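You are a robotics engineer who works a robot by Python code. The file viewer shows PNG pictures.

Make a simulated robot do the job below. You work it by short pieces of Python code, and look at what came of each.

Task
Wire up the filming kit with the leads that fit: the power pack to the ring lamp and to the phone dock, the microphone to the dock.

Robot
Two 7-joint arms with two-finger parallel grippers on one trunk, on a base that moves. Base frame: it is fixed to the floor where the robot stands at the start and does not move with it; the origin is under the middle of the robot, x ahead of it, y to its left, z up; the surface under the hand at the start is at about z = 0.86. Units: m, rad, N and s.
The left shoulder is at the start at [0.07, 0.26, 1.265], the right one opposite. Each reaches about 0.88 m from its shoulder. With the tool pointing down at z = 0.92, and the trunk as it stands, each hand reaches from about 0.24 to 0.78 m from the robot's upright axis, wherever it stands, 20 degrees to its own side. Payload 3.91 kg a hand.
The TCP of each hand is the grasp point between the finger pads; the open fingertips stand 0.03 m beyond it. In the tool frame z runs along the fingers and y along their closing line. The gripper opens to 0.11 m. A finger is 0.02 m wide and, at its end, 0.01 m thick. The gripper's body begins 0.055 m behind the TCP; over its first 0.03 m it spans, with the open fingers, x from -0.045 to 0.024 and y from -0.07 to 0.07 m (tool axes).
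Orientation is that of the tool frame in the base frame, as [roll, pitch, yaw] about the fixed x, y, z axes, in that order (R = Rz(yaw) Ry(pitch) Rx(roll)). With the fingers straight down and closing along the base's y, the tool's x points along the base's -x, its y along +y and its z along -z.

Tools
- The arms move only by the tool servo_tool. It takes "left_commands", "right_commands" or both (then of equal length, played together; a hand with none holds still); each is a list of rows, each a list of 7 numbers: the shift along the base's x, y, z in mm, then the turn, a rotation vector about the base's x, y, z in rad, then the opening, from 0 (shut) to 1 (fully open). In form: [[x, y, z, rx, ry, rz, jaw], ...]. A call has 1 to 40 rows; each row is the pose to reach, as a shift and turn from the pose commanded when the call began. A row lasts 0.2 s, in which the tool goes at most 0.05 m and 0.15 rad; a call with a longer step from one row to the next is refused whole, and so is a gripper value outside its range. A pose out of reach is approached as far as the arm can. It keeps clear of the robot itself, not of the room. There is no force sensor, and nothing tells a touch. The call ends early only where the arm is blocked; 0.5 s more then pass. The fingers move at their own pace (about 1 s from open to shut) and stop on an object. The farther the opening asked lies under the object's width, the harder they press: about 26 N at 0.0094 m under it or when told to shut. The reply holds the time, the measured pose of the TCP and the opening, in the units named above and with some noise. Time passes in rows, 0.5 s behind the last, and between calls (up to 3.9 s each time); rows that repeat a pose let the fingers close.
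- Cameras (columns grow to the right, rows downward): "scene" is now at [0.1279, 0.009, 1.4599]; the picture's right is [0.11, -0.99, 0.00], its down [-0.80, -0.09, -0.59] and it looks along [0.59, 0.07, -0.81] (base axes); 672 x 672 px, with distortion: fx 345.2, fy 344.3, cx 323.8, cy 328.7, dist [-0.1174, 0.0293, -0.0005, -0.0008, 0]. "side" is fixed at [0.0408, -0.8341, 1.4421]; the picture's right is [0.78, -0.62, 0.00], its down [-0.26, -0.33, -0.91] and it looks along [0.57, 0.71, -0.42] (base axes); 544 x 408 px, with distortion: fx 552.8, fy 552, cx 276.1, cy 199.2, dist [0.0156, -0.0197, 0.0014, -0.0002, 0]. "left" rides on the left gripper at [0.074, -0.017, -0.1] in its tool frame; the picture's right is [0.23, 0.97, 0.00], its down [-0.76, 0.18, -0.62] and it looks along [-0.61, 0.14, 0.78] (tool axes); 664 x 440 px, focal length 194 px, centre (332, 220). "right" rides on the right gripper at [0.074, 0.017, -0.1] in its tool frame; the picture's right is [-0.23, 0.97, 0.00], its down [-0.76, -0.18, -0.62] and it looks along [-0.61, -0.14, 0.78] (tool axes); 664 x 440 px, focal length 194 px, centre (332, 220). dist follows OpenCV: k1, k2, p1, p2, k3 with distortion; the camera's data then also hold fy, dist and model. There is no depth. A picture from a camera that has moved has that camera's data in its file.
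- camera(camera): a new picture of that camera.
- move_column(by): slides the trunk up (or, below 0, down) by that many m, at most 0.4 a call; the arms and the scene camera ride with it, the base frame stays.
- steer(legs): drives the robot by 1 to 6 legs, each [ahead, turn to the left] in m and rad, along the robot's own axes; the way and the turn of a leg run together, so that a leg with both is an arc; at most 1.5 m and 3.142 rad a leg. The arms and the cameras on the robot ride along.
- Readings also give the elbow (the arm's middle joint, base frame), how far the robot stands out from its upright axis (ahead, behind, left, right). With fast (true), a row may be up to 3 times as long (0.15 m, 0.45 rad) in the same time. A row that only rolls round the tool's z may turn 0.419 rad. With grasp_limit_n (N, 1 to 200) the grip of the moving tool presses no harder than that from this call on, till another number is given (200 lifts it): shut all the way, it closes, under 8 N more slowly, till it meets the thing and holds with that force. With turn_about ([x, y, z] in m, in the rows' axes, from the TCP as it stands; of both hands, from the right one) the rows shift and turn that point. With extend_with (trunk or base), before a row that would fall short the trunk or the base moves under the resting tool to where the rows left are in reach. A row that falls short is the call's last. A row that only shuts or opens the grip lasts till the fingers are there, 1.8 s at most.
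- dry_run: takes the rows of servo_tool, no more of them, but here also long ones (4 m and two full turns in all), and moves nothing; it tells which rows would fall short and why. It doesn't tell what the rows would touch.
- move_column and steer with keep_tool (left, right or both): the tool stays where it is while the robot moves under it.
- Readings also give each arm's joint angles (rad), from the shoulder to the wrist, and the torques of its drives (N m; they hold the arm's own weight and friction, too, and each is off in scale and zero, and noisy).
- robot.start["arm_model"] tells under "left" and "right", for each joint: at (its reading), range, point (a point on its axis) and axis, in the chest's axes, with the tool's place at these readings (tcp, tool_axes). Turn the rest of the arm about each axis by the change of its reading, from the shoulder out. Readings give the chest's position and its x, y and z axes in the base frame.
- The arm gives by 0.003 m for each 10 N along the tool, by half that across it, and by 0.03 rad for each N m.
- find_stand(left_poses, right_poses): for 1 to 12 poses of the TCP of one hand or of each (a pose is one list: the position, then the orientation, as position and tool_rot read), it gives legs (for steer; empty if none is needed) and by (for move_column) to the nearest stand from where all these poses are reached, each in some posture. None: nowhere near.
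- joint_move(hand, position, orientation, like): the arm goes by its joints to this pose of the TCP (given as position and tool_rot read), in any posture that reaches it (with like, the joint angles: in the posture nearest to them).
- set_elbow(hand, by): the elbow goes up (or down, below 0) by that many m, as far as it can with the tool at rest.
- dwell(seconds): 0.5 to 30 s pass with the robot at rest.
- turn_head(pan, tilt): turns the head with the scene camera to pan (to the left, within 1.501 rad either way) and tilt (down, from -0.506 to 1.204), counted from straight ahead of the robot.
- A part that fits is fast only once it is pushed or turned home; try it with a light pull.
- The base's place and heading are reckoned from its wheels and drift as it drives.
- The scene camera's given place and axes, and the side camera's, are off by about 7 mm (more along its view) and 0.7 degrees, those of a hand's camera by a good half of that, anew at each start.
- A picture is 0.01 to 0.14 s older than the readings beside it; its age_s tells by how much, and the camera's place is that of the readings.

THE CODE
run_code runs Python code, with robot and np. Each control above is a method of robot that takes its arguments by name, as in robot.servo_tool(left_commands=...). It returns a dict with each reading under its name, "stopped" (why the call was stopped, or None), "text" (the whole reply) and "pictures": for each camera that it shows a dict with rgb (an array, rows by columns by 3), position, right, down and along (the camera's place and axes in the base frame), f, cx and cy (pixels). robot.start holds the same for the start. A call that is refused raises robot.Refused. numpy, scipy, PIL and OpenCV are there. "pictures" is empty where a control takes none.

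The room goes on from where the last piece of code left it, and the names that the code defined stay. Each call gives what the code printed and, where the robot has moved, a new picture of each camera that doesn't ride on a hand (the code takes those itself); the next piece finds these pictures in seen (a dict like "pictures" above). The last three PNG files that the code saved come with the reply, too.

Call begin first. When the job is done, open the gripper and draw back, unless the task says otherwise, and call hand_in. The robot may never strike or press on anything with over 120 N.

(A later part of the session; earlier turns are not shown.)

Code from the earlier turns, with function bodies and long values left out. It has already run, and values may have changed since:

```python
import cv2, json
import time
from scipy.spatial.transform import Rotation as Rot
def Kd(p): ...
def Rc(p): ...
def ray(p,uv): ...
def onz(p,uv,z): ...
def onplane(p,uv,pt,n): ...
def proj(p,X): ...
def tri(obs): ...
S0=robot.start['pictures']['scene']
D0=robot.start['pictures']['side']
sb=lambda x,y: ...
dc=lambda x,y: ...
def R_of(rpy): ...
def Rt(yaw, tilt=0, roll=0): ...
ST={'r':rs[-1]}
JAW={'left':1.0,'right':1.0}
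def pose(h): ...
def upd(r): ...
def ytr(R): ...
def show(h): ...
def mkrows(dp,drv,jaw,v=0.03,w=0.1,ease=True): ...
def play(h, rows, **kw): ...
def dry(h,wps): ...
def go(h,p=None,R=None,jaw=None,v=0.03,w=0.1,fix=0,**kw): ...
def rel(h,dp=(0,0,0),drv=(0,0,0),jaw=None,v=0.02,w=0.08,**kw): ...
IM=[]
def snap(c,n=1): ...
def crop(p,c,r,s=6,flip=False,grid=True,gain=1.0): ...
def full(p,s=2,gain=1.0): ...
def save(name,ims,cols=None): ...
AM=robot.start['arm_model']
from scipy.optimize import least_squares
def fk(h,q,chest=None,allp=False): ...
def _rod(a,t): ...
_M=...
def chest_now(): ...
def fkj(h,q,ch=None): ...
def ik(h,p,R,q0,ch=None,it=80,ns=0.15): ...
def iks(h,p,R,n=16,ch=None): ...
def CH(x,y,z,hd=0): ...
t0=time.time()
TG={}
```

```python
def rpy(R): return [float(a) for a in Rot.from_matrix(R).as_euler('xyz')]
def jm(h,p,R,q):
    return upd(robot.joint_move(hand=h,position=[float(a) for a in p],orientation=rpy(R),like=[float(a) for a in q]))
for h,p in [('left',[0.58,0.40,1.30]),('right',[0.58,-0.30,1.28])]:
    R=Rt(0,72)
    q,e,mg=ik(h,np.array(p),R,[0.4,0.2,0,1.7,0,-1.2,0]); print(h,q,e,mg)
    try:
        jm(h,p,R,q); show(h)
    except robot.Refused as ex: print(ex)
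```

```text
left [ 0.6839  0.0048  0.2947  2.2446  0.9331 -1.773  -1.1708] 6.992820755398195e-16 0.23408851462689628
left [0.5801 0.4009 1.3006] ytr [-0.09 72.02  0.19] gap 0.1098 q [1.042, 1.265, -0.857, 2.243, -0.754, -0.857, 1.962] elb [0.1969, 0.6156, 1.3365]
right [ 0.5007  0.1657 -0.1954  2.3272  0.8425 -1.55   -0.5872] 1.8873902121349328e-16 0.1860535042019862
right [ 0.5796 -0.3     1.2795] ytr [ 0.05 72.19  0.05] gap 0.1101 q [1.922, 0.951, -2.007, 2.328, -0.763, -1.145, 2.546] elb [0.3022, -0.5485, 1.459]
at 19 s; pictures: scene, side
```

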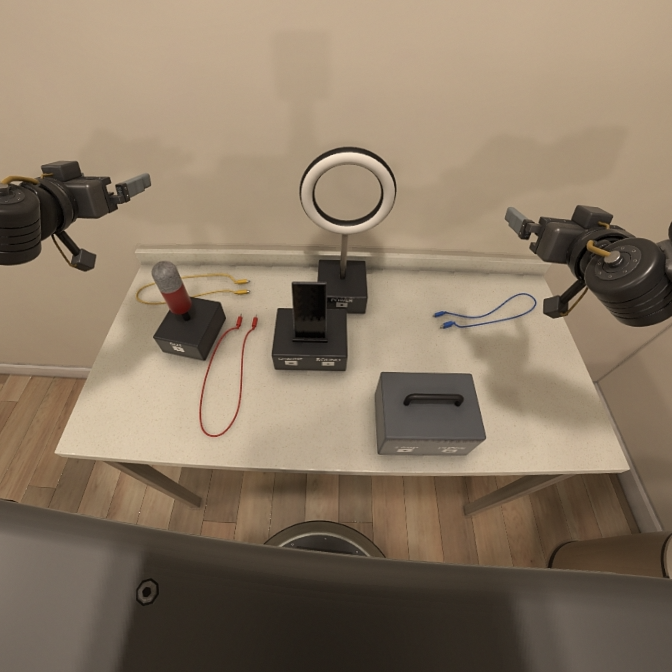

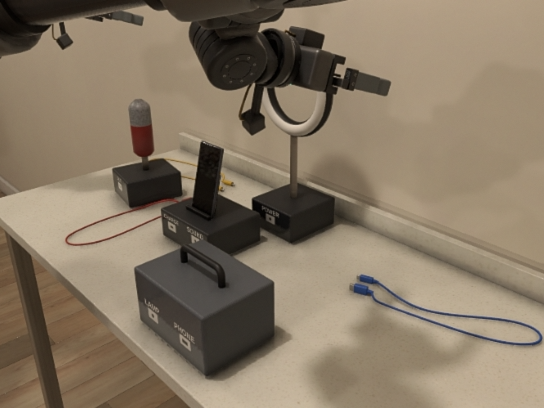

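```python
upd(robot.set_elbow(hand='right',by=-0.25)); show('right')
upd(robot.set_elbow(hand='left',by=-0.12)); show('left')
print(dry('right',[([0.62,-0.27,1.10],Rt(0,20)),([0.66,-0.26,1.0],Rt(0,10)),([0.66,-0.2,0.98],Rt(60,10))]))
print(dry('left',[([0.60,0.27,1.20],Rt(0,40)),([0.62,0.27,1.0],Rt(0,10))]))
```

```text
right [ 0.5796 -0.2995  1.2793] ytr [ 0.06 71.91 -0.03] gap 0.1101 q [1.278, 0.909, -1.016, 2.337, -1.449, -1.119, 2.639] elb [0.3179, -0.5408, 1.3214]
left [0.5803 0.3991 1.2992] ytr [-0.2  72.02  0.15] gap 0.1098 q [0.667, 0.932, -0.089, 2.234, -1.288, -0.876, 1.923] elb [0.2361, 0.5631, 1.2254]
every row is in reach
every row is in reach
at 23 s; pictures: scene, side
```

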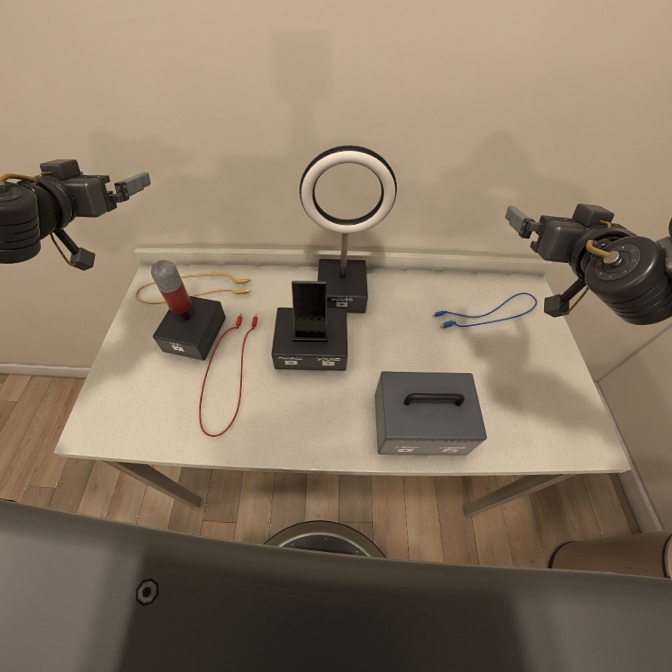

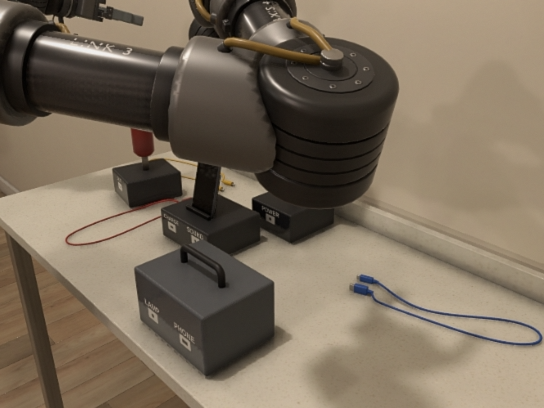

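```python
go('right',[0.62,-0.27,1.10],Rt(0,20)); show('right'); a=snap('right')
go('right',[0.66,-0.26,1.0],Rt(0,5)); show('right'); b=snap('right')
go('right',[0.67,-0.17,0.98],Rt(80,10)); show('right'); c=snap('right')
save('a.png',[full(b),full(c)],1)
```

```text
right [ 0.6204 -0.2692  1.0996] ytr [ 0.02 19.88  0.14] gap 0.1101 q [1.588, 0.628, -1.703, 1.621, -1.251, -0.283, 2.536] elb [0.3928, -0.459, 1.3855]
right [ 0.6593 -0.2605  1.0015] ytr [ 0.06  5.33 -0.32] gap 0.1101 q [1.445, 0.347, -1.785, 0.941, -1.22, -0.002, 2.185] elb [0.4309, -0.3616, 1.3275]
right [ 0.6714 -0.1698  0.9798] ytr [79.89  9.63  0.26] gap 0.1101 q [1.466, 0.126, -2.119, 0.747, -0.951, 0.428, 0.96] elb [0.4439, -0.2783, 1.3339]
at 32 s; pictures: scene, side, a.png
```

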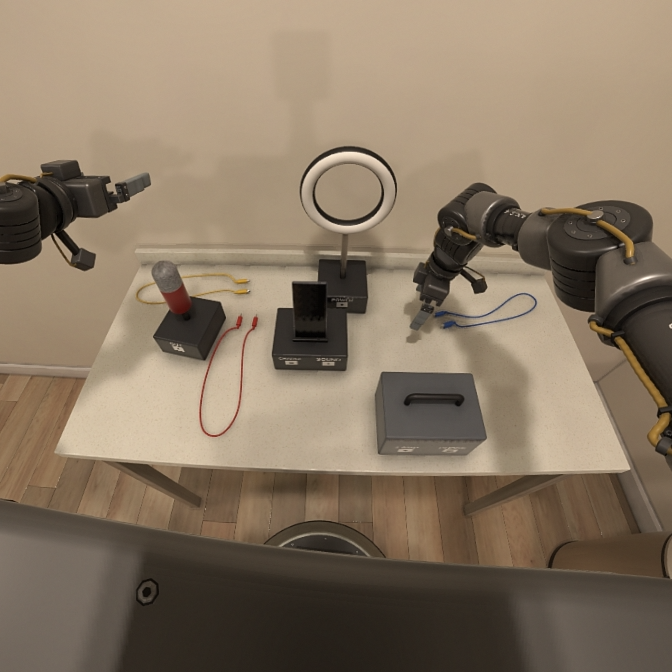

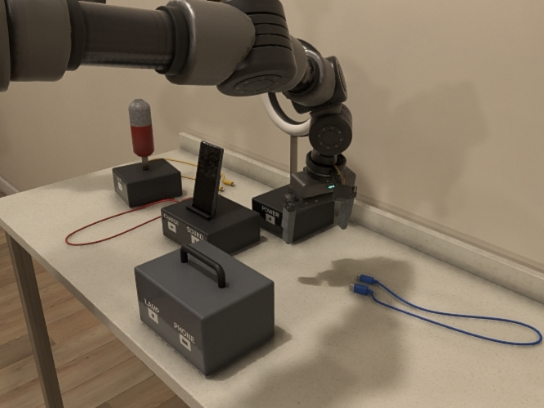

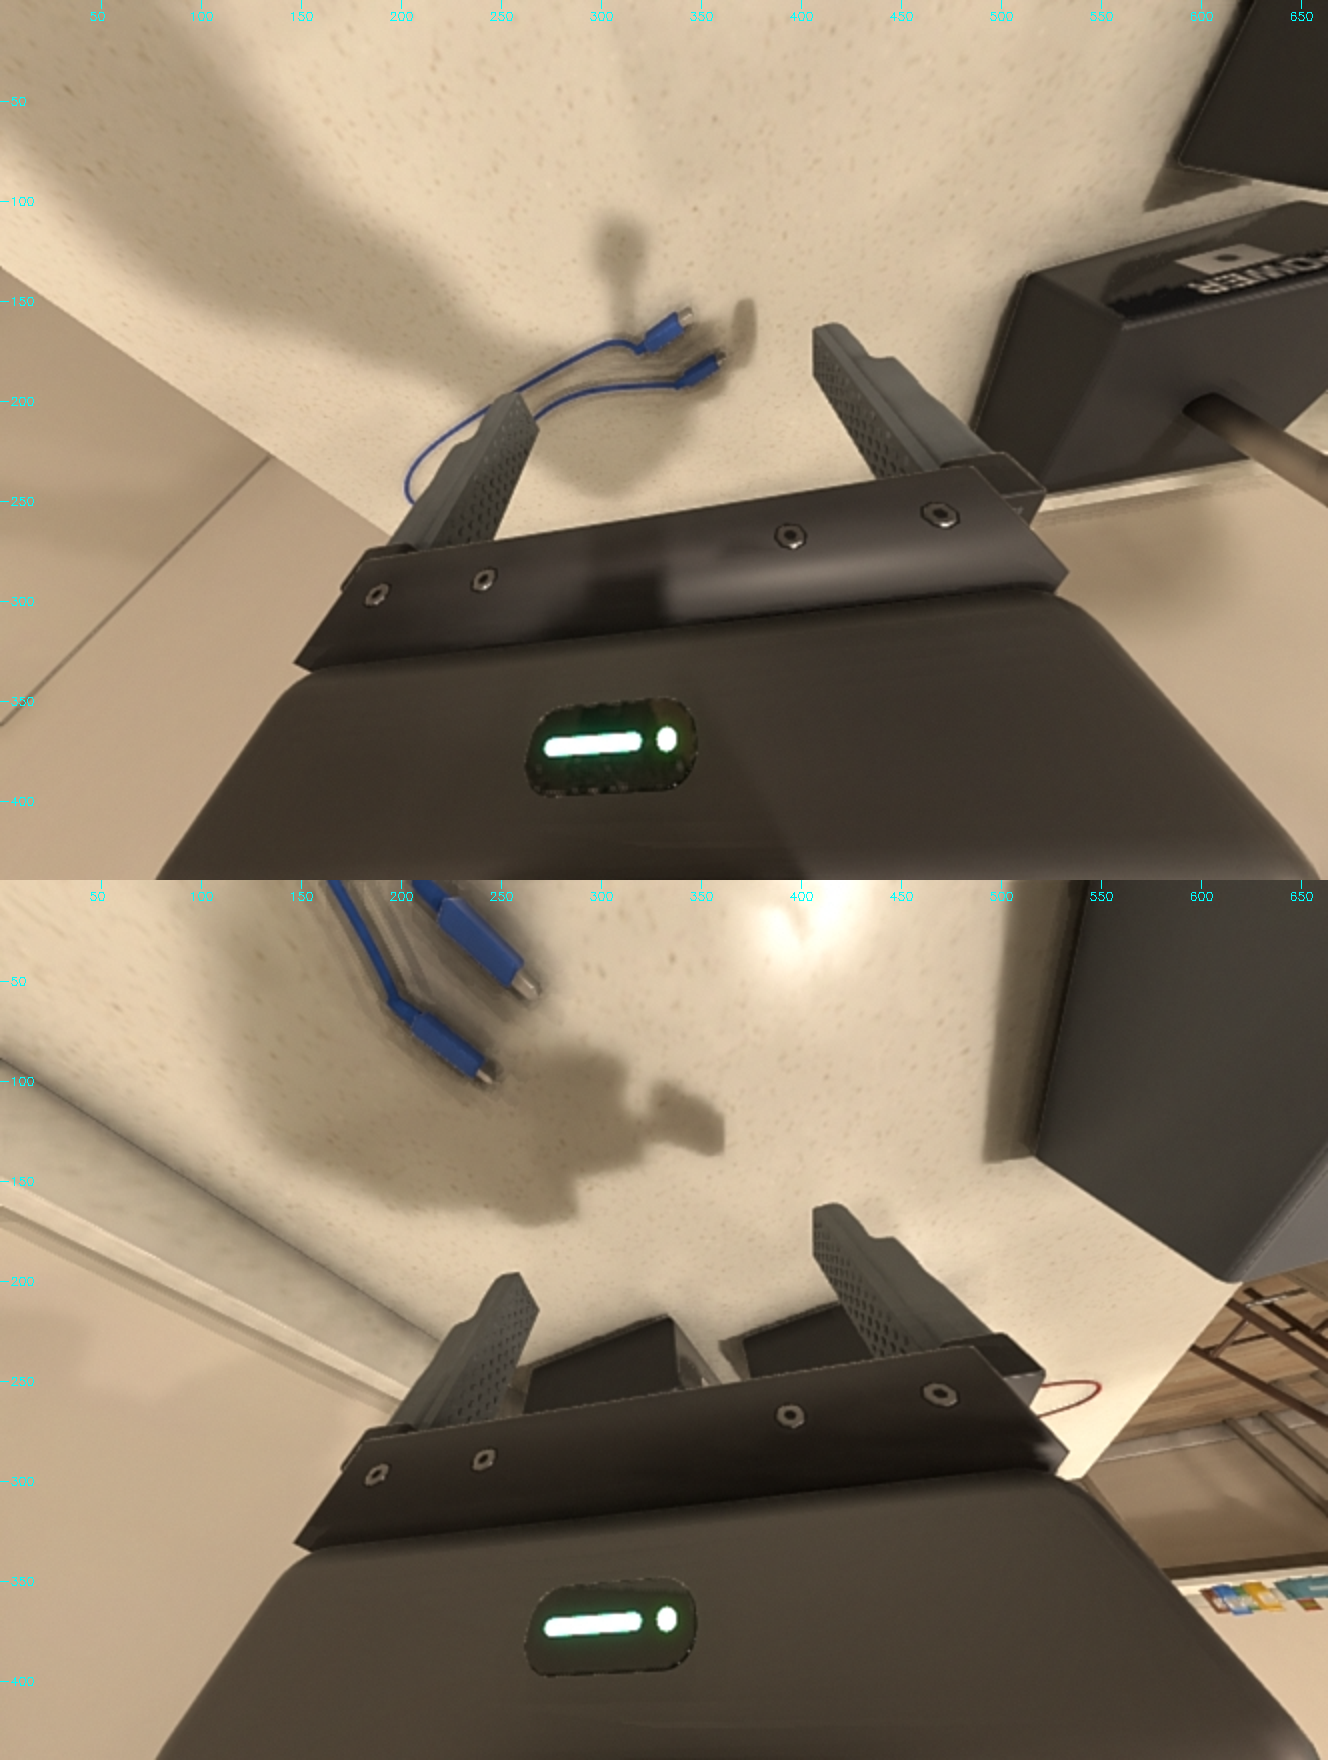

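```python
print('ring',tri([(S0,(352,130)),(D0,(296,87))]), 'top',tri([(S0,(353,76)),(D0,(293,39))]),'mictop',tri([(S0,(139,212)),(seen['side'],(139,100))]))
print('dock BRB',onz(b,(590,81),0.857),'lamp FRB',onz(b,(513,137),0.857),'lamp FLB',onz(b,(651,100),0.857))
CALR=[b,c]
wps=[([0.66,-0.24,0.95],Rt(80,0)),([0.64,-0.26,0.93],Rt(45,5)),([0.64,-0.25,0.94],Rt(0,0)),([0.68,-0.25,0.96],Rt(0,20)),([0.65,-0.28,0.96],Rt(-20,10,12)),([0.64,-0.24,0.97],Rt(20,-5,-12)),([0.64,-0.25,0.96],Rt(120,0,10)),([0.65,-0.24,0.94],Rt(100,15,10))]
print(dry('right',wps))
```

```text
ring (array([0.7854, 0.031 , 1.1777]), [array([-0.3,  3.3]), array([ 1. , -2.6])]) top (array([0.7767, 0.0339, 1.273 ]), [array([-0.2,  2.4]), array([ 0.5, -1.8])]) mictop (array([0.6016, 0.3952, 1.1041]), [array([-0.1,  2.7]), array([ 1. , -1.6])])
dock BRB [0.6681 0.0093 0.857 ] lamp FRB [ 0.7129 -0.0451  0.857 ] lamp FLB [0.7034 0.0865 0.857 ]
every row is in reach
at 32 s; pictures: scene, side
```

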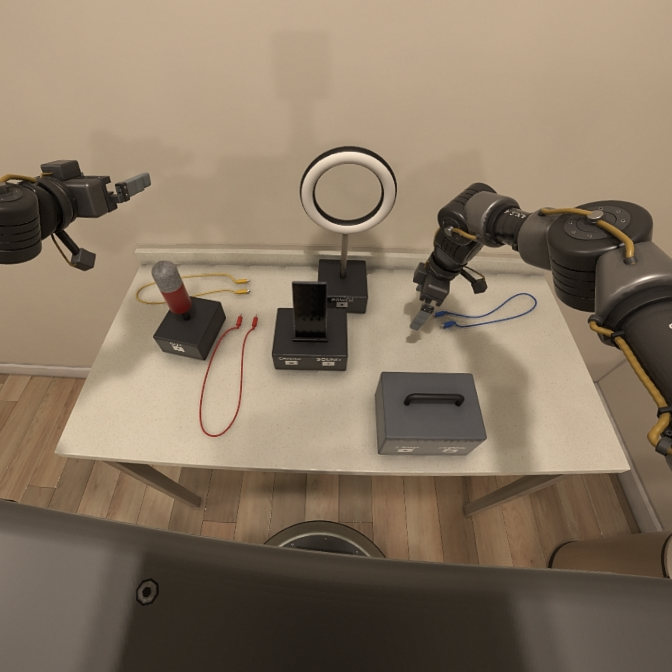

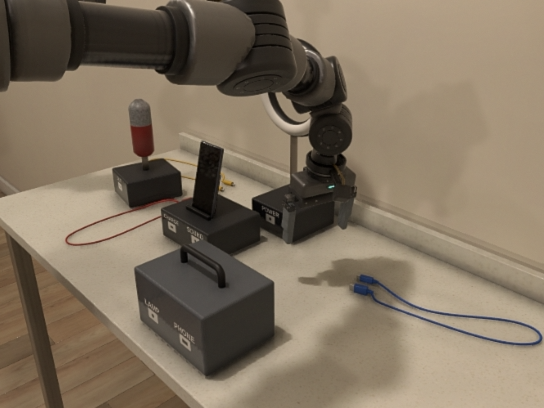

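```python
for p,R in wps:
    go('right',p,R); upd(robot.dwell(seconds=0.5)); CALR.append(snap('right',3))
show('right')
save('a.png',[crop(p,(332,140),(332,140),1) for p in CALR],2)
print([p['id'] for p in CALR])
```

```text
OFF right [-0.0075 -0.0054  0.0121] 0.2653087252126793 time_s: 55.4
left_position: [0.581, 0.4002, 1.3001]
left_tool_rot: [3.131, 1.258, 3.13]
left_finger_gap: 0.1098
left_joint angles: [0.668, 0.925, -0.084, 2.234, -1.297, -0.88, 1.925]
left_joint torques: [13.4, 10.93, 5.45, 0.81, 1.51, -0.45, -0.06]
left_elbow: [0.2371, 0.5601, 1.2213]
right_position
Traceback (most recent call last):
  File "code12", line 3, in <module>
    go('right',p,R); upd(robot.dwell(seconds=0.5)); CALR.append(snap('right',3))
    ~~^^^^^^^^^^^^^
  File "code4", line 46, in go
    print('OFF',h,p1-p,er,r['text'][:300]); raise RuntimeError('move fell short')
                                            ^^^^^^^^^^^^^^^^^^^^^^^^^^^^^^^^^^^^^
RuntimeError: move fell short
at 55 s; pictures: scene, side
```

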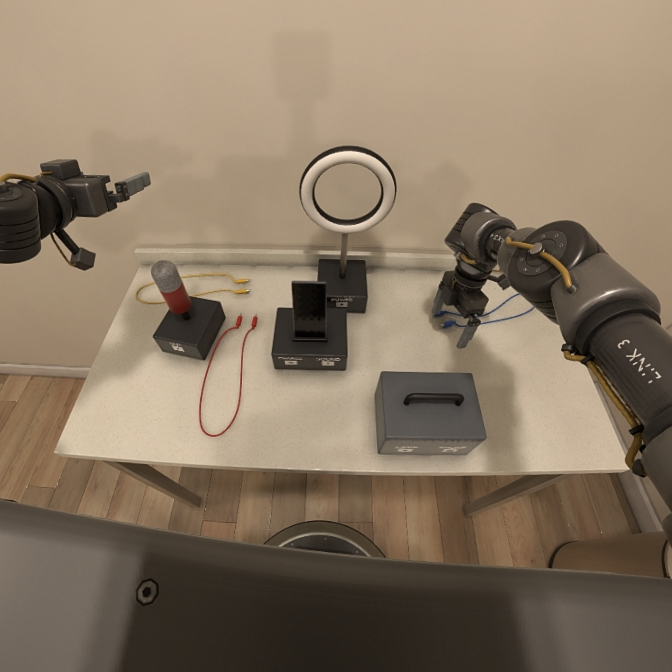

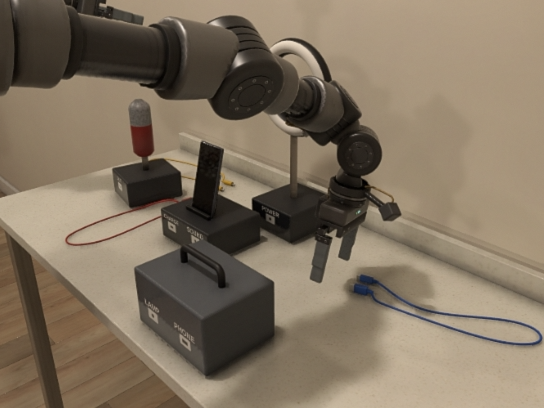

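```python
print([l for l in ST['r']['text'].split('\n') if 'reach' in l or 'allow' in l]); show('right')
upd(robot.dwell(seconds=0.5)); CALR.append(snap('right',3))
save('a.png',[crop(p,(332,140),(332,140),1) for p in CALR],2)
for p in CALR:
    print(p['id'],p['tp'],ytr(p['tR']),p['tR'].T@(p['position']-p['tp']),p['tR'].T@p['along'])
```

```text
['right hand out of reach, approached as far as the arm can: row 4 (row 4: joint 3 at its end (1 is at the shoulder); short by 0.004 m and 0.035 rad)', "right joints allow a turn about the tool's z of: [2.793, -3.316]"]
right [ 0.6425 -0.2454  0.9521] ytr [111.48   6.79   9.25] gap 0.1101 q [1.417, 0.028, -2.573, 0.503, -0.911, 0.894, 0.412] elb [0.4403, -0.2532, 1.3004]
1 [ 0.6593 -0.2605  1.0015] [ 0.06  5.33 -0.32] [ 0.0754  0.017  -0.1002] [-0.6059 -0.1412  0.7829]
2 [ 0.6714 -0.1698  0.9798] [79.89  9.63  0.26] [ 0.0745  0.0185 -0.0989] [-0.6071 -0.143   0.7816]
3 [ 0.6595 -0.2399  0.9495] [79.85 -0.   -0.15] [ 0.073   0.0169 -0.1014] [-0.6061 -0.1413  0.7828]
4 [ 0.6404 -0.2609  0.9298] [45.27  5.16  0.38] [ 0.0752  0.0171 -0.1013] [-0.6054 -0.1434  0.7829]
5 [ 0.6394 -0.2508  0.9418] [-0.03 -0.06 -0.26] [ 0.0747  0.0186 -0.0992] [-0.6073 -0.1395  0.7821]
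6 [ 0.6785 -0.2499  0.9588] [-0.16 19.94 -0.03] [ 0.0733  0.0191 -0.0999] [-0.6071 -0.1422  0.7817]
7 [ 0.6519 -0.2782  0.959 ] [-19.75  10.19  11.82] [ 0.073   0.0164 -0.101 ] [-0.6077 -0.1416  0.7815]
8 [ 0.6402 -0.2405  0.9699] [ 19.72  -5.21 -11.79] [ 0.0732  0.0166 -0.1024] [-0.6071 -0.1436  0.7815]
9 [ 0.6397 -0.2501  0.9608] [120.25   0.06  10.06] [ 0.0727  0.0183 -0.0998] [-0.6064 -0.1413  0.7825]
10 [ 0.6427 -0.2449  0.9521] [111.46   6.73   9.14] [ 0.0721  0.0181 -0.1012] [-0.6081 -0.1418  0.7811]
at 56 s; pictures: scene, side, a.png
```

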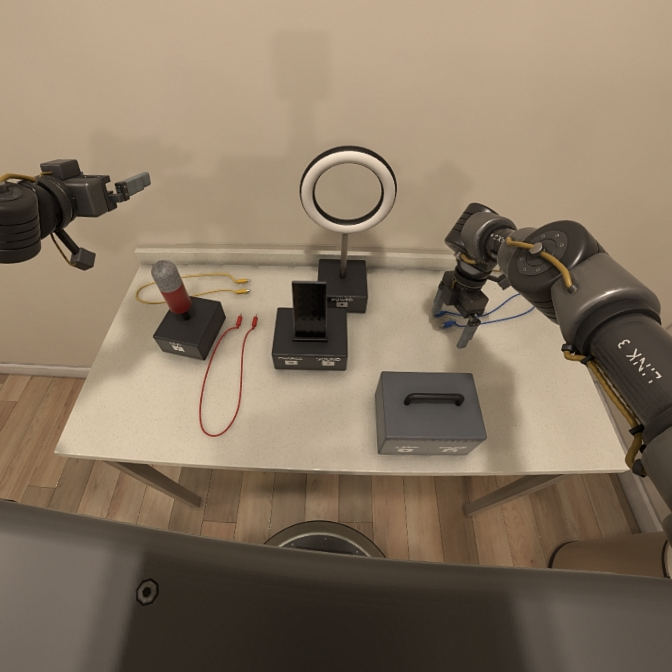

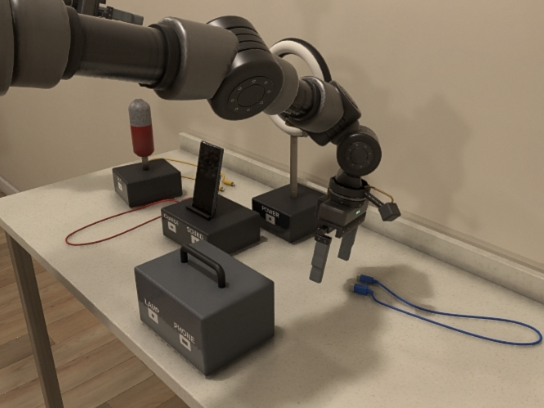

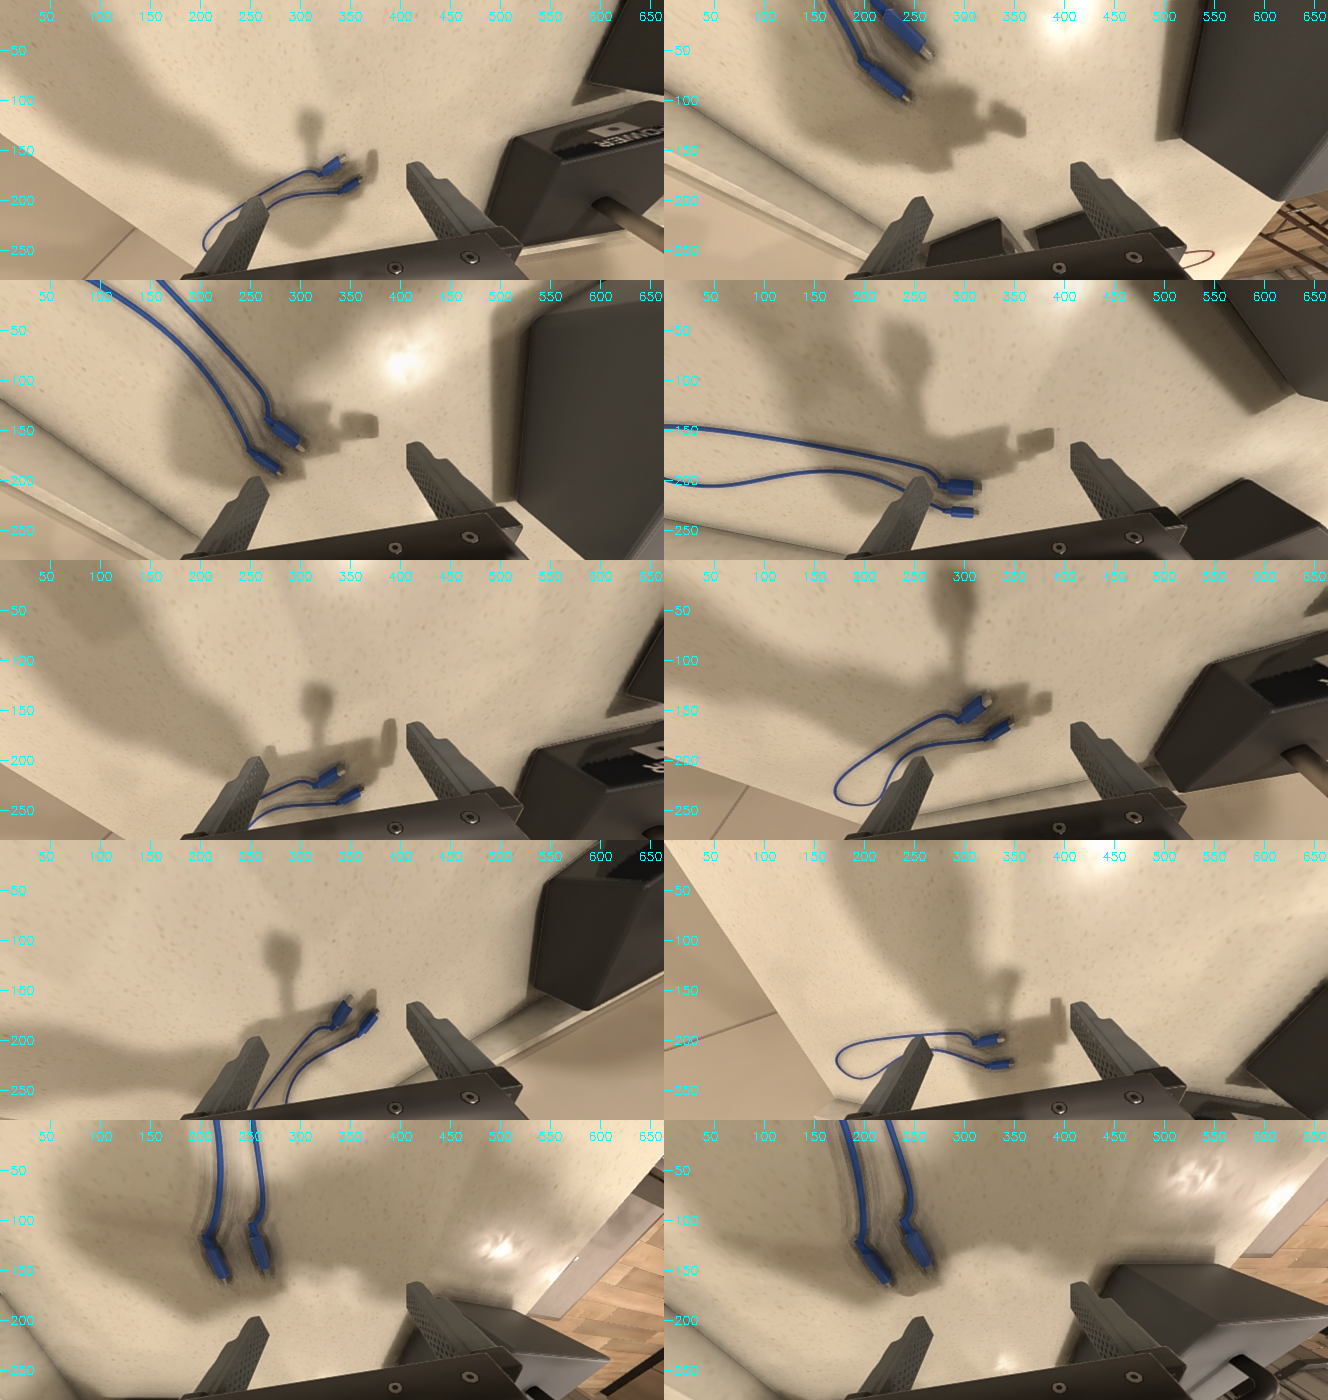

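```python
from scipy import ndimage as ndi
def corr(p,x):
    # apply a mount correction x=(shift3 in camera axes, rot3, df)
    R=Rc(p); U,_,Vt=np.linalg.svd(R); R=U@Vt
    q=dict(p); q['position']=np.array(p['position'])+R@x[:3]; R2=R@Rot.from_rotvec(x[3:6]).as_matrix()
    q['right'],q['down'],q['along']=R2.T; q['f']=p['f']*(1+(x[6] if len(x)>6 else 0)); return q
def pj(p,X):
    c=(np.atleast_2d(X)-p['position'])@Rc(p); return np.c_[c[:,0]/c[:,2]*p['f']+p['cx'],c[:,1]/c[:,2]*p['f']+p['cy']],c[:,2]
def bp(p,uv,z):
    v=np.c_[(uv[:,0]-p['cx'])/p['f'],(uv[:,1]-p['cy'])/p['f'],np.ones(len(uv))]@Rc(p).T
    return p['position']+v*((z-p['position'][2])/v[:,2])[:,None]
def ortho(p,box,z,res=0.0005,rgb=False):
    xs=np.arange(box[0],box[1],res);ys=np.arange(box[2],box[3],res)
    X,Y=np.meshgrid(xs,ys,indexing='ij');W=np.c_[X.ravel(),Y.ravel(),np.full(X.size,z)]
    uv,d=pj(p,W); uv[d<0.02]=-100
    mx=uv[:,0].reshape(X.shape).astype(np.float32);my=uv[:,1].reshape(X.shape).astype(np.float32)
    im=cv2.remap(p['rgb'].astype(np.float32),mx,my,cv2.INTER_CUBIC)
    if rgb: return np.clip(im,0,255).astype(np.uint8)
    g=im.mean(2); dist=np.linalg.norm(W-p['position'],axis=1).reshape(X.shape)
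    ok=(mx>2)&(mx<661)&(my>2)&(my<235)&(g>115)&(g<240)&(im[...,0]>im[...,2]+15)&(dist<0.33)
    ok=ndi.binary_erosion(ok,iterations=6)
    l=np.log(np.maximum(g,10)); hp=cv2.GaussianBlur(l,(0,0),1.2)-cv2.GaussianBlur(l,(0,0),3.5)
    return np.clip(hp,-0.02,0.02).astype(np.float32),ok
def matches(ps,box,z,sr=24,hw=32,thr=0.45,res=0.0005):
    O=[ortho(p,box,z,res) for p in ps];M=[]
    for i in range(len(ps)):
        for j in range(i+1,len(ps)):
            a,ma=O[i];b_,mb=O[j]
            for r in range(hw+sr,a.shape[0]-hw-sr,48):
                for c in range(hw+sr,a.shape[1]-hw-sr,48):
                    if not ma[r-hw:r+hw,c-hw:c+hw].all() or not mb[r-hw:r+hw,c-hw:c+hw].all(): continue
                    s=cv2.matchTemplate(b_[r-hw-sr:r+hw+sr,c-hw-sr:c+hw+sr],a[r-hw:r+hw,c-hw:c+hw],cv2.TM_CCOEFF_NORMED)
                    k=np.unravel_index(s.argmax(),s.shape)
                    if s[k]<thr or min(k)<1 or max(k)>2*sr-1: continue
                    sub=lambda m,z0,p_:0.5*(m-p_)/(m-2*z0+p_)
                    dr=k[0]-sr+sub(s[k[0]-1,k[1]],s[k],s[k[0]+1,k[1]]);dc_=k[1]-sr+sub(s[k[0],k[1]-1],s[k],s[k[0],k[1]+1])
                    A=[box[0]+(r-.5)*res,box[2]+(c-.5)*res,z];B=[A[0]+dr*res,A[1]+dc_*res,z]
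                    M.append((i,j,*pj(ps[i],A)[0][0],*pj(ps[j],B)[0][0],s[k]))
    return np.array(M)
def resid(ps,M,z):
    A=np.zeros((len(M),3));B=A.copy()
    for k,p in enumerate(ps):
        m=M[:,0]==k; A[m]=bp(p,M[m,2:4],z); m=M[:,1]==k; B[m]=bp(p,M[m,4:6],z)
    return (A-B)[:,:2]*1000
def calib(ps,box,x=None,z=0.857):
    x=np.zeros(7) if x is None else x
    for sr in (26,8):
        M=matches([corr(p,x) for p in ps],box,z,sr)
        f=lambda v:np.r_[resid([corr(p,v[:7]) for p in ps],M,v[7]).ravel(),v[:3]/0.004*.3,v[3:6]/0.007*.3,v[6]/0.005*.3]
        s=least_squares(f,np.r_[x,z],loss='soft_l1',f_scale=0.5,x_scale=0.001);x,z=s.x[:7],s.x[7]
        r=resid([corr(p,x) for p in ps],M,z); print(len(M),x,z,'med',np.median(np.linalg.norm(r,axis=1)),'rms',r.std())
    return x,z,M
boxR=(0.48,0.85,-0.48,-0.04)
xR,zR,MR=calib(CALR,boxR)
r=resid([corr(p,xR) for p in CALR],MR,zR)
for i in range(len(CALR)):
    m=np.vstack([r[MR[:,0]==i],-r[MR[:,1]==i]]);print(i,len(m),np.median(m,0) if len(m) else '')
```

```text
995 [ 0.0005  0.0006 -0.0024  0.002   0.0015  0.0009  0.0113] 0.8609817259949534 med 1.8490289603208692 rms 1.3584366350907884
1011 [ 0.0004  0.0007 -0.0021  0.0021  0.0018  0.0018  0.0108] 0.8612434220371159 med 1.8228808264392395 rms 1.3589422913809812
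0 300 [-1.0298 -0.0536]
1 146 [ 0.452  -0.0958]
2 99 [1.2691 0.6333]
3 139 [ 0.1551 -2.2477]
4 231 [-0.2841  1.5386]
5 212 [-0.2914  0.671 ]
6 237 [ 1.4475 -0.6902]
7 255 [ 1.845  -0.2392]
8 206 [-0.21   -1.0456]
9 197 [-0.0754  1.0103]
at 56 s; pictures: none, as the robot has not moved
```

```python
def mount0(ps):
    t=np.mean([p['tR'].T@(p['position']-p['tp']) for p in ps],0)
    R=Rot.from_matrix([p['tR'].T@Rc(p) for p in ps]).mean().as_matrix(); return t,R
MT={'right':mount0(CALR)}
def fromtcp(p,mt=None,tp=None,tR=None):
    t,R=MT[p['cam']] if mt is None else mt
    tp=p['tp'] if tp is None else tp; tR=p['tR'] if tR is None else tR
    q=dict(p);q['position']=tp+tR@t;q['right'],q['down'],q['along']=(tR@R).T;return q
PS=[fromtcp(p) for p in CALR]
xR,zR,MR=calib(PS,boxR)
r=resid([corr(p,xR) for p in PS],MR,zR)
for i in range(len(CALR)):
    m=np.vstack([r[MR[:,0]==i],-r[MR[:,1]==i]]);print(i,len(m),np.median(m,0) if len(m) else '')
# free poses
def free(ps,M,x,z,sp=0.001,sr=0.002):
    n=len(ps)
    def f(v):
        d=v[8:].reshape(n,6)
        return np.r_[resid([corr(corr(p,v[:7]),e) for p,e in zip(ps,d)],M,v[7]).ravel()/0.15,v[:3]/0.004,v[3:6]/0.007,v[6]/0.01,(d[:,:3]/sp).ravel(),(d[:,3:]/sr).ravel()]
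    s=least_squares(f,np.r_[x,z,np.zeros(6*n)],loss='soft_l1',f_scale=2,x_scale=0.001);v=s.x;d=v[8:].reshape(n,6)
    out=[corr(corr(p,v[:7]),e) for p,e in zip(ps,d)]
    r=resid(out,M,v[7]);print('free',v[:8],'med',np.median(np.linalg.norm(r,axis=1)))
    return v[:7],v[7],out
x2,z2,FR=free(PS,MR,xR,zR)
for p,q,c in zip(PS,FR,CALR):
    a=corr(p,x2);b_=corr(c,x2)
    print((q['position']-a['position'])*1000,Rot.from_matrix(Rc(q)@Rc(a).T).as_rotvec()*1000,'|',(q['position']-b_['position'])*1000,Rot.from_matrix(Rc(q)@Rc(b_).T).as_rotvec()*1000)
```

```text
998 [ 0.0005  0.0001  0.0012  0.001  -0.0036  0.0065 -0.004 ] 0.859413482717675 med 0.9355363059594204 rms 0.9422844919038158
1003 [ 0.0005  0.      0.0011  0.0014 -0.0038  0.0071 -0.0034] 0.8591423832364504 med 0.9938360078492873 rms 0.9630741805836343
0 294 [0.1959 0.5727]
1 144 [0.168  1.6812]
2 102 [-0.3767  0.693 ]
3 137 [0.5584 0.2787]
4 235 [ 0.1734 -1.286 ]
5 211 [-1.155  -1.4994]
6 240 [0.2009 0.7664]
7 248 [-0.4202  0.0209]
8 206 [-0.0884 -0.2676]
9 189 [-0.0157 -0.3937]
free [0.0008 0.0007 0.0014 0.0018 0.002  0.0013 0.0035 0.8634] med 0.04876534196381691
[ 0.0523 -0.7208 -1.0221] [1.5924 4.043  1.1246] | [ 1.7077 -0.038  -0.5698] [ 2.362   2.4299 -0.6988]
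[-1.2788 -2.4815 -0.8921] [ 2.7161 -0.1538 -1.1273] | [-0.3805 -2.1441  0.8746] [ 2.3509  0.7251 -0.3571]
[ 0.4915 -0.4886  0.4287] [2.9265 0.5591 1.798 ] | [-0.3347 -1.0846 -0.4866] [4.2259 0.8052 0.2309]
[0.0486 0.8279 1.199 ] [-1.5287  0.5406 -0.2183] | [0.7219 2.3443 0.6133] [0.924  0.5445 0.1527]
[ 0.0854  0.5952 -0.4383] [-0.204   2.4413  0.114 ] | [ 1.0876 -0.3479  0.8806] [-2.0112  2.7575 -1.3819]
[0.5898 1.072  0.0089] [ 2.0205  0.6445 -0.7867] | [-0.0341 -0.3427  0.4635] [0.6718 1.4041 0.3963]
[-0.3113 -0.0334  0.2586] [ 1.4391  2.2202 -0.5864] | [-0.4333  1.3939 -0.0427] [0.884  3.5303 0.1439]
[ 0.4166 -0.7357  0.697 ] [ 0.3863  0.7642 -0.6818] | [-0.4896 -0.3127 -1.2594] [0.1145 2.2191 1.8659]
[-0.3294  0.6789 -0.9423] [ 4.777  -1.2171  0.2969] | [ 0.7983  0.202  -0.3485] [ 5.5584 -1.5019  0.0589]
[0.0069 0.7539 0.1617] [3.8347 0.3221 0.1058] | [ 0.8569 -0.5186 -0.7993] [ 2.1868  0.2592 -0.3757]
at 56 s; pictures: none, as the robot has not moved
```

```python
CMD={h:pose(h) for h in ('left','right')}
def resync(h=None):
    for k in ([h] if h else ['left','right']): CMD[k]=pose(k)
def split(rows):
    off=np.zeros(3);Ro=Rot.identity()
    for i in range(0,len(rows),40):
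        yield [[float(a) for a in [*(np.array(x[:3])-off),*((Rot.from_rotvec(x[3:6])*Ro.inv()).as_rotvec()),x[6]]] for x in rows[i:i+40]]
        l=rows[i:i+40][-1]; off=np.array(l[:3]);Ro=Rot.from_rotvec(l[3:6])
def play(h,rows,check=True,**kw):
    for ch in split(rows):
        if check:
            t=robot.dry_run(**{h+'_commands':ch})['text']
            if 'every row is in reach' not in t: raise RuntimeError('dry: '+t)
        r=upd(robot.servo_tool(**{h+'_commands':ch},**kw)); JAW[h]=ch[-1][6]
        bad=[l for l in r['text'].split('\n') if 'out of reach' in l or 'blocked' in l]
        if r.get('stopped') or bad:
            resync(h); raise RuntimeError('short: '+str(r.get('stopped'))+str(bad))
        p,R=CMD[h]; CMD[h]=(p+np.array(ch[-1][:3])/1000,Rot.from_rotvec(ch[-1][3:6]).as_matrix()@R)
    return r
def go(h,p=None,R=None,jaw=None,v=0.03,w=0.1,hold=1,**kw):
    p0,Ra=CMD[h]
    p=p0 if p is None else np.array(p,float); R=Ra if R is None else R
    rows=mkrows(p-p0,Rot.from_matrix(R@Ra.T).as_rotvec(),JAW[h] if jaw is None else jaw,v,w)
    return play(h,rows+[rows[-1]]*hold,**kw)
def rel(h,dp=(0,0,0),drv=(0,0,0),jaw=None,v=0.02,w=0.08,**kw):
    p0,Ra=CMD[h]; return go(h,p0+np.array(dp,float),Rot.from_rotvec(drv).as_matrix()@Ra,jaw,v,w,**kw)
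def dry(h,wps):
    p0,Ra=CMD[h]
    rows=[[*map(float,(np.array(p)-p0)*1000),*map(float,Rot.from_matrix(R@Ra.T).as_rotvec()),JAW[h]] for p,R in wps]
    return robot.dry_run(**{h+'_commands':rows})['text']
def snap(c,n=3):
    ps=[robot.camera(camera=c)['pictures'][c] for i in range(n)]
    p=dict(ps[-1]); p['rgb']=np.mean([q['rgb'] for q in ps],0).round().astype(np.uint8); p['cam']=c
    if c in('left','right'):
        p['tp'],p['tR']=pose(c); p['cp'],p['cR']=CMD[c]; p['q']=np.array(ST['r'][c+'_joint angles']); p['gap']=ST['r'][c+'_finger_gap']; p['ch']=chest_now()
    p['id']=len(IM); IM.append(p); return p
go('right',[0.60,-0.27,1.08],Rt(40,10)); show('right')
print(dry('left',[([0.58,0.28,1.25],Rt(0,30)),([0.60,0.27,1.18],Rt(0,10))]))
go('left',[0.56,0.28,1.25],Rt(0,30)); show('left'); a=snap('left')
go('left',[0.60,0.27,1.18],Rt(0,5)); show('left'); b=snap('left')
save('a.png',[crop(p,(332,140),(332,140),2) for p in (a,b)],1)
```

```text
right [ 0.5981 -0.2702  1.0802] ytr [39.86 10.14 -0.32] gap 0.1101 q [1.587, 0.628, -1.761, 1.52, -1.218, -0.017, 1.766] elb [0.3939, -0.455, 1.3874]
every row is in reach
left [0.5606 0.2788 1.2519] ytr [ 0.31 29.91  0.18] gap 0.1098 q [1.885, 0.759, -1.634, 2.063, -1.463, -0.232, 2.871] elb [0.3546, 0.5, 1.4723]
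left [0.6009 0.2702 1.1808] ytr [-0.03  5.27  0.03] gap 0.1098 q [1.911, 0.515, -1.995, 1.525, -1.281, 0.229, 2.567] elb [0.4002, 0.4204, 1.4862]
at 65 s; pictures: scene, side, a.png
```

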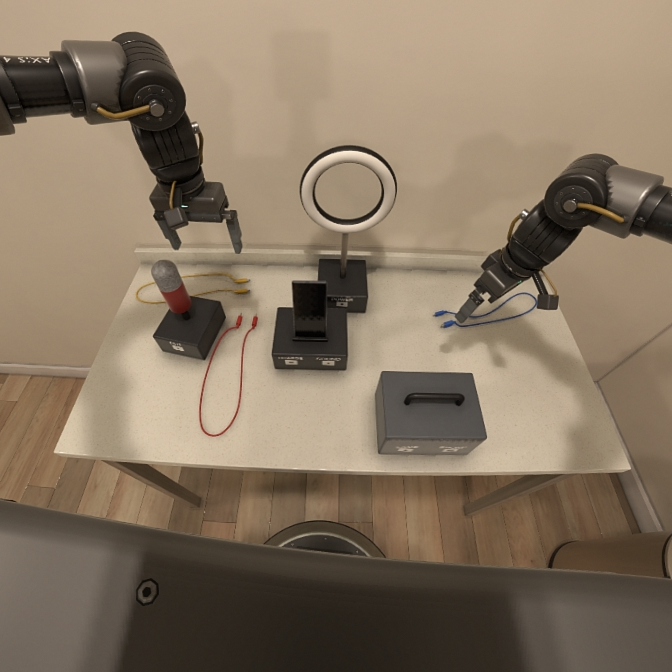

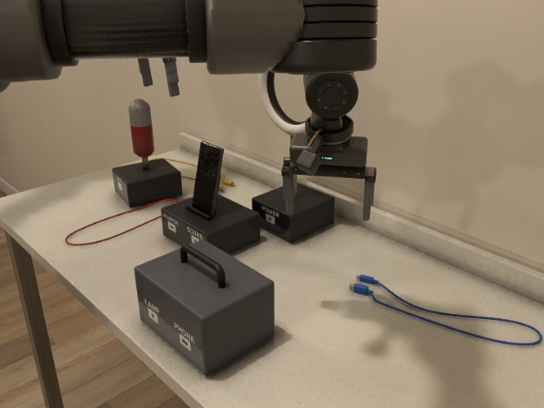

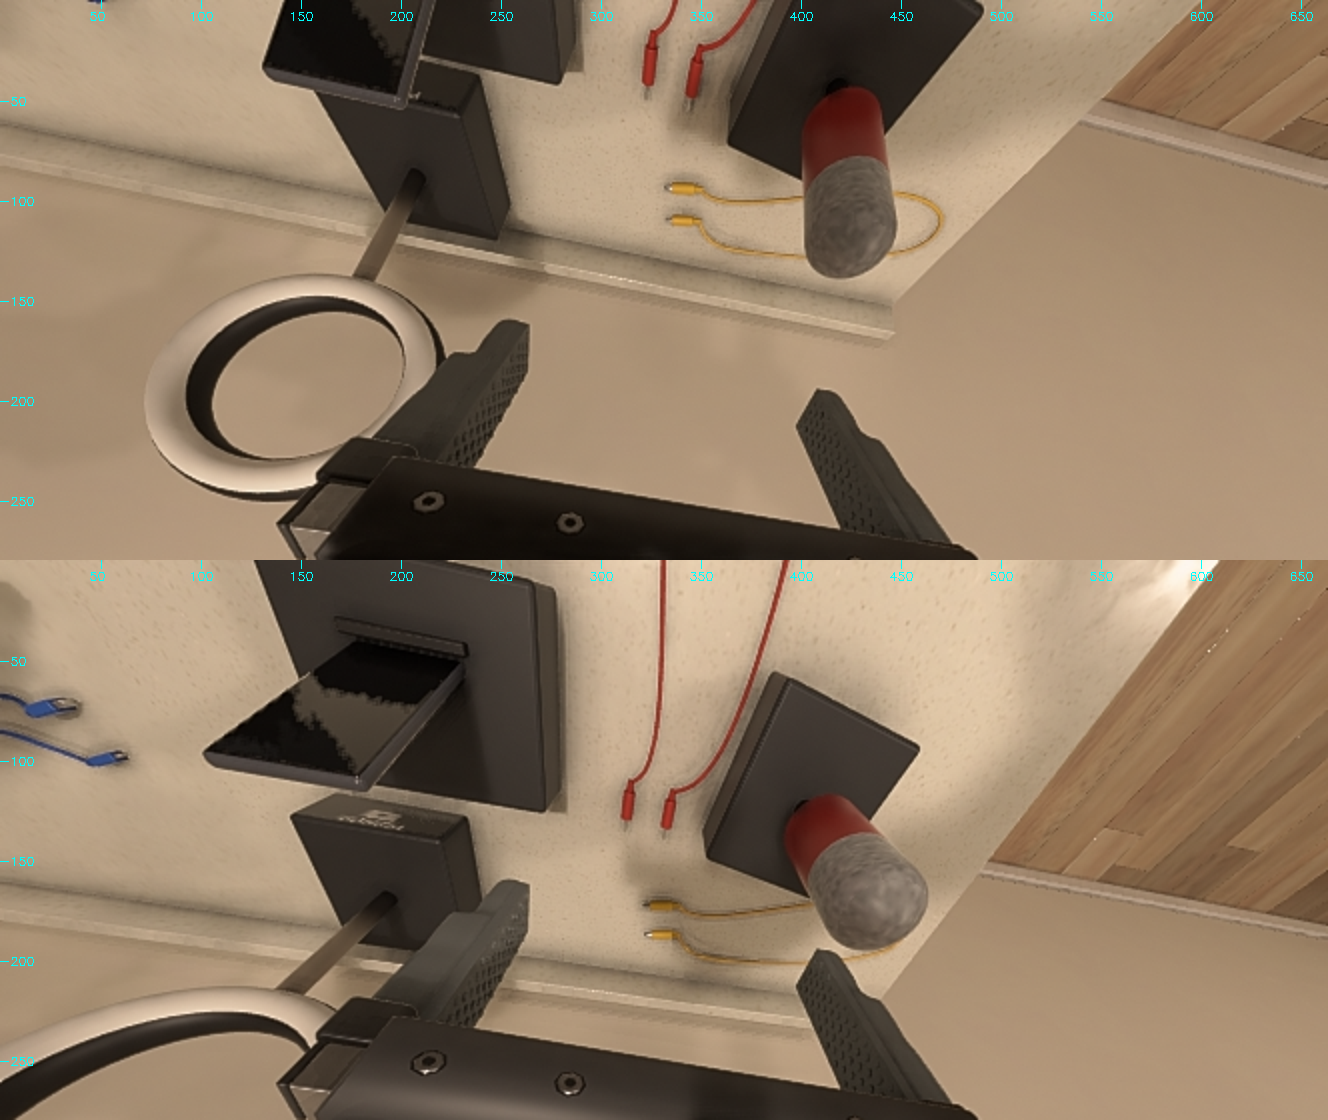

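```python
# rough obstacle clouds
def boxpts(c,sx,sy,z0,z1,yaw,st=0.01):
    xs=np.linspace(-sx/2,sx/2,int(sx/st)+2);ys=np.linspace(-sy/2,sy/2,int(sy/st)+2);zs=np.linspace(z0,z1,int((z1-z0)/st)+2)
    G=np.array(np.meshgrid(xs,ys,zs)).reshape(3,-1).T
    m=(np.abs(G[:,0])>sx/2-1e-6)|(np.abs(G[:,1])>sy/2-1e-6)|(G[:,2]>z1-1e-6)
    return G[m]@Rot.from_euler('z',yaw,degrees=True).as_matrix().T+[c[0],c[1],0]
def ringpts(c,yaw):
    t=np.linspace(0,2*np.pi,70);P=np.vstack([np.c_[np.full(70,dx),r*np.cos(t),r*np.sin(t)] for dx in(-.015,.015) for r in(.1,.075)])
    return P@Rot.from_euler('z',yaw,degrees=True).as_matrix().T+c
t_=np.linspace(0,2*np.pi,16)
OB={'pack':boxpts((0.418,-0.172),0.137,0.19,0.86,0.965,4.7),'handle':boxpts((0.418,-0.172),0.016,0.105,0.96,1.005,4.7),
'dock':boxpts((0.597,0.088),0.137,0.17,0.86,0.925,4.7),
'phone':np.vstack([boxpts((0.583+0.03*s,0.087+0.003*s),0.014,0.074,0.925+0.14*s,0.935+0.14*s,4.7) for s in np.linspace(0,1,15)]),
'lamp':boxpts((0.776,0.027),0.137,0.133,0.86,0.925,4.7),'stem':boxpts((0.778,0.027),0.015,0.015,0.92,1.08,4.7),'ring':ringpts([0.780,0.028,1.178],4.7),
'micbase':boxpts((0.597,0.385),0.137,0.125,0.86,0.93,-15),'mic':np.array([[0.598+0.028*np.cos(a),0.39+0.028*np.sin(a),z] for a in t_ for z in np.arange(0.96,1.115,0.01)]),
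'wall':np.array([[0.895-0.08*y,y,z] for y in np.arange(-0.7,0.7,0.02) for z in np.arange(0.86,1.5,0.02)])}
def segd(P,a,b):
    t=np.clip((P-a)@(b-a)/max((b-a)@(b-a),1e-9),0,1);return np.linalg.norm(P-(a+t[:,None]*(b-a)),axis=1)
def boxd(L,lo,hi): return np.linalg.norm(np.maximum(np.maximum(np.array(lo)-L,L-np.array(hi)),0),axis=1)
def clear(h,p=None,R=None,q=None,gap=None,n=4,pr=True):
    if p is None: p,R=CMD[h]; q=ST['r'][h+'_joint angles']
    gap=JAW[h]*0.11 if gap is None else gap; out=[]
    J=fkj(h,q)[3] if q is not None else None
    cy=0.017 if h=='right' else -0.017
    for k,P in OB.items():
        L=(P-p)@R
        d={'fing':boxd(L,[-.011,-gap/2-.018,-.055],[.011,gap/2+.018,.03]).min(),'body':boxd(L,[-.047,-max(.072,gap/2+.025),-.125],[.028,max(.072,gap/2+.025),-.05]).min(),
           'cam':np.linalg.norm(L-[.082,cy*1.1,-.11],axis=1).min()-.03,'wrist':segd(L,np.array([0,0,-.13]),np.array([0,0,-.19])).min()-.055}
        if J is not None: d['fore']=segd(P,J[3],J[5]).min()-.065; d['upper']=segd(P,J[1],J[3]).min()-.07
        a=min(d,key=d.get); out.append((round(float(d[a]),3),k,a))
    out.sort()
    if pr: print('clear',h,out[:n])
    return out
go('right',[0.55,-0.27,1.15],Rt(135,30)); show('right'); clear('right'); a=snap('right')
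CALL=[b]
go('left',[0.62,0.26,1.08],Rt(0,5),jaw=0.45); show('left'); clear('left'); CALL.append(snap('left'))
go('left',[0.63,0.255,1.0],Rt(0,5)); show('left'); clear('left'); CALL.append(snap('left'))
save('a.png',[crop(p,(332,140),(332,140),2) for p in (a,CALL[-1])],1)
```

```text
right [ 0.5493 -0.269   1.1504] ytr [135.03  30.08  -0.18] gap 0.1101 q [1.834, 0.529, -2.149, 1.299, -1.206, 0.86, -0.021] elb [0.403, -0.428, 1.4541]
clear right [(0.155, 'handle', 'fing'), (0.159, 'pack', 'fing'), (0.218, 'ring', 'body'), (0.24, 'wall', 'fore')]
left [0.6219 0.2607 1.0803] ytr [0.15 4.81 0.03] gap 0.0496 q [1.716, 0.44, -2.054, 1.365, -1.133, 0.143, 2.517] elb [0.4234, 0.3964, 1.4236]
clear left [(0.035, 'mic', 'body'), (0.082, 'phone', 'body'), (0.115, 'ring', 'body'), (0.12, 'micbase', 'fing')]
left [0.6312 0.2545 0.9995] ytr [0.16 4.81 0.15] gap 0.0496 q [1.553, 0.377, -2.07, 1.192, -1.035, 0.099, 2.44] elb [0.4318, 0.3722, 1.3654]
clear left [(0.035, 'mic', 'body'), (0.042, 'micbase', 'fing'), (0.056, 'phone', 'body'), (0.058, 'dock', 'fing')]
at 73 s; pictures: scene, side, a.png
```

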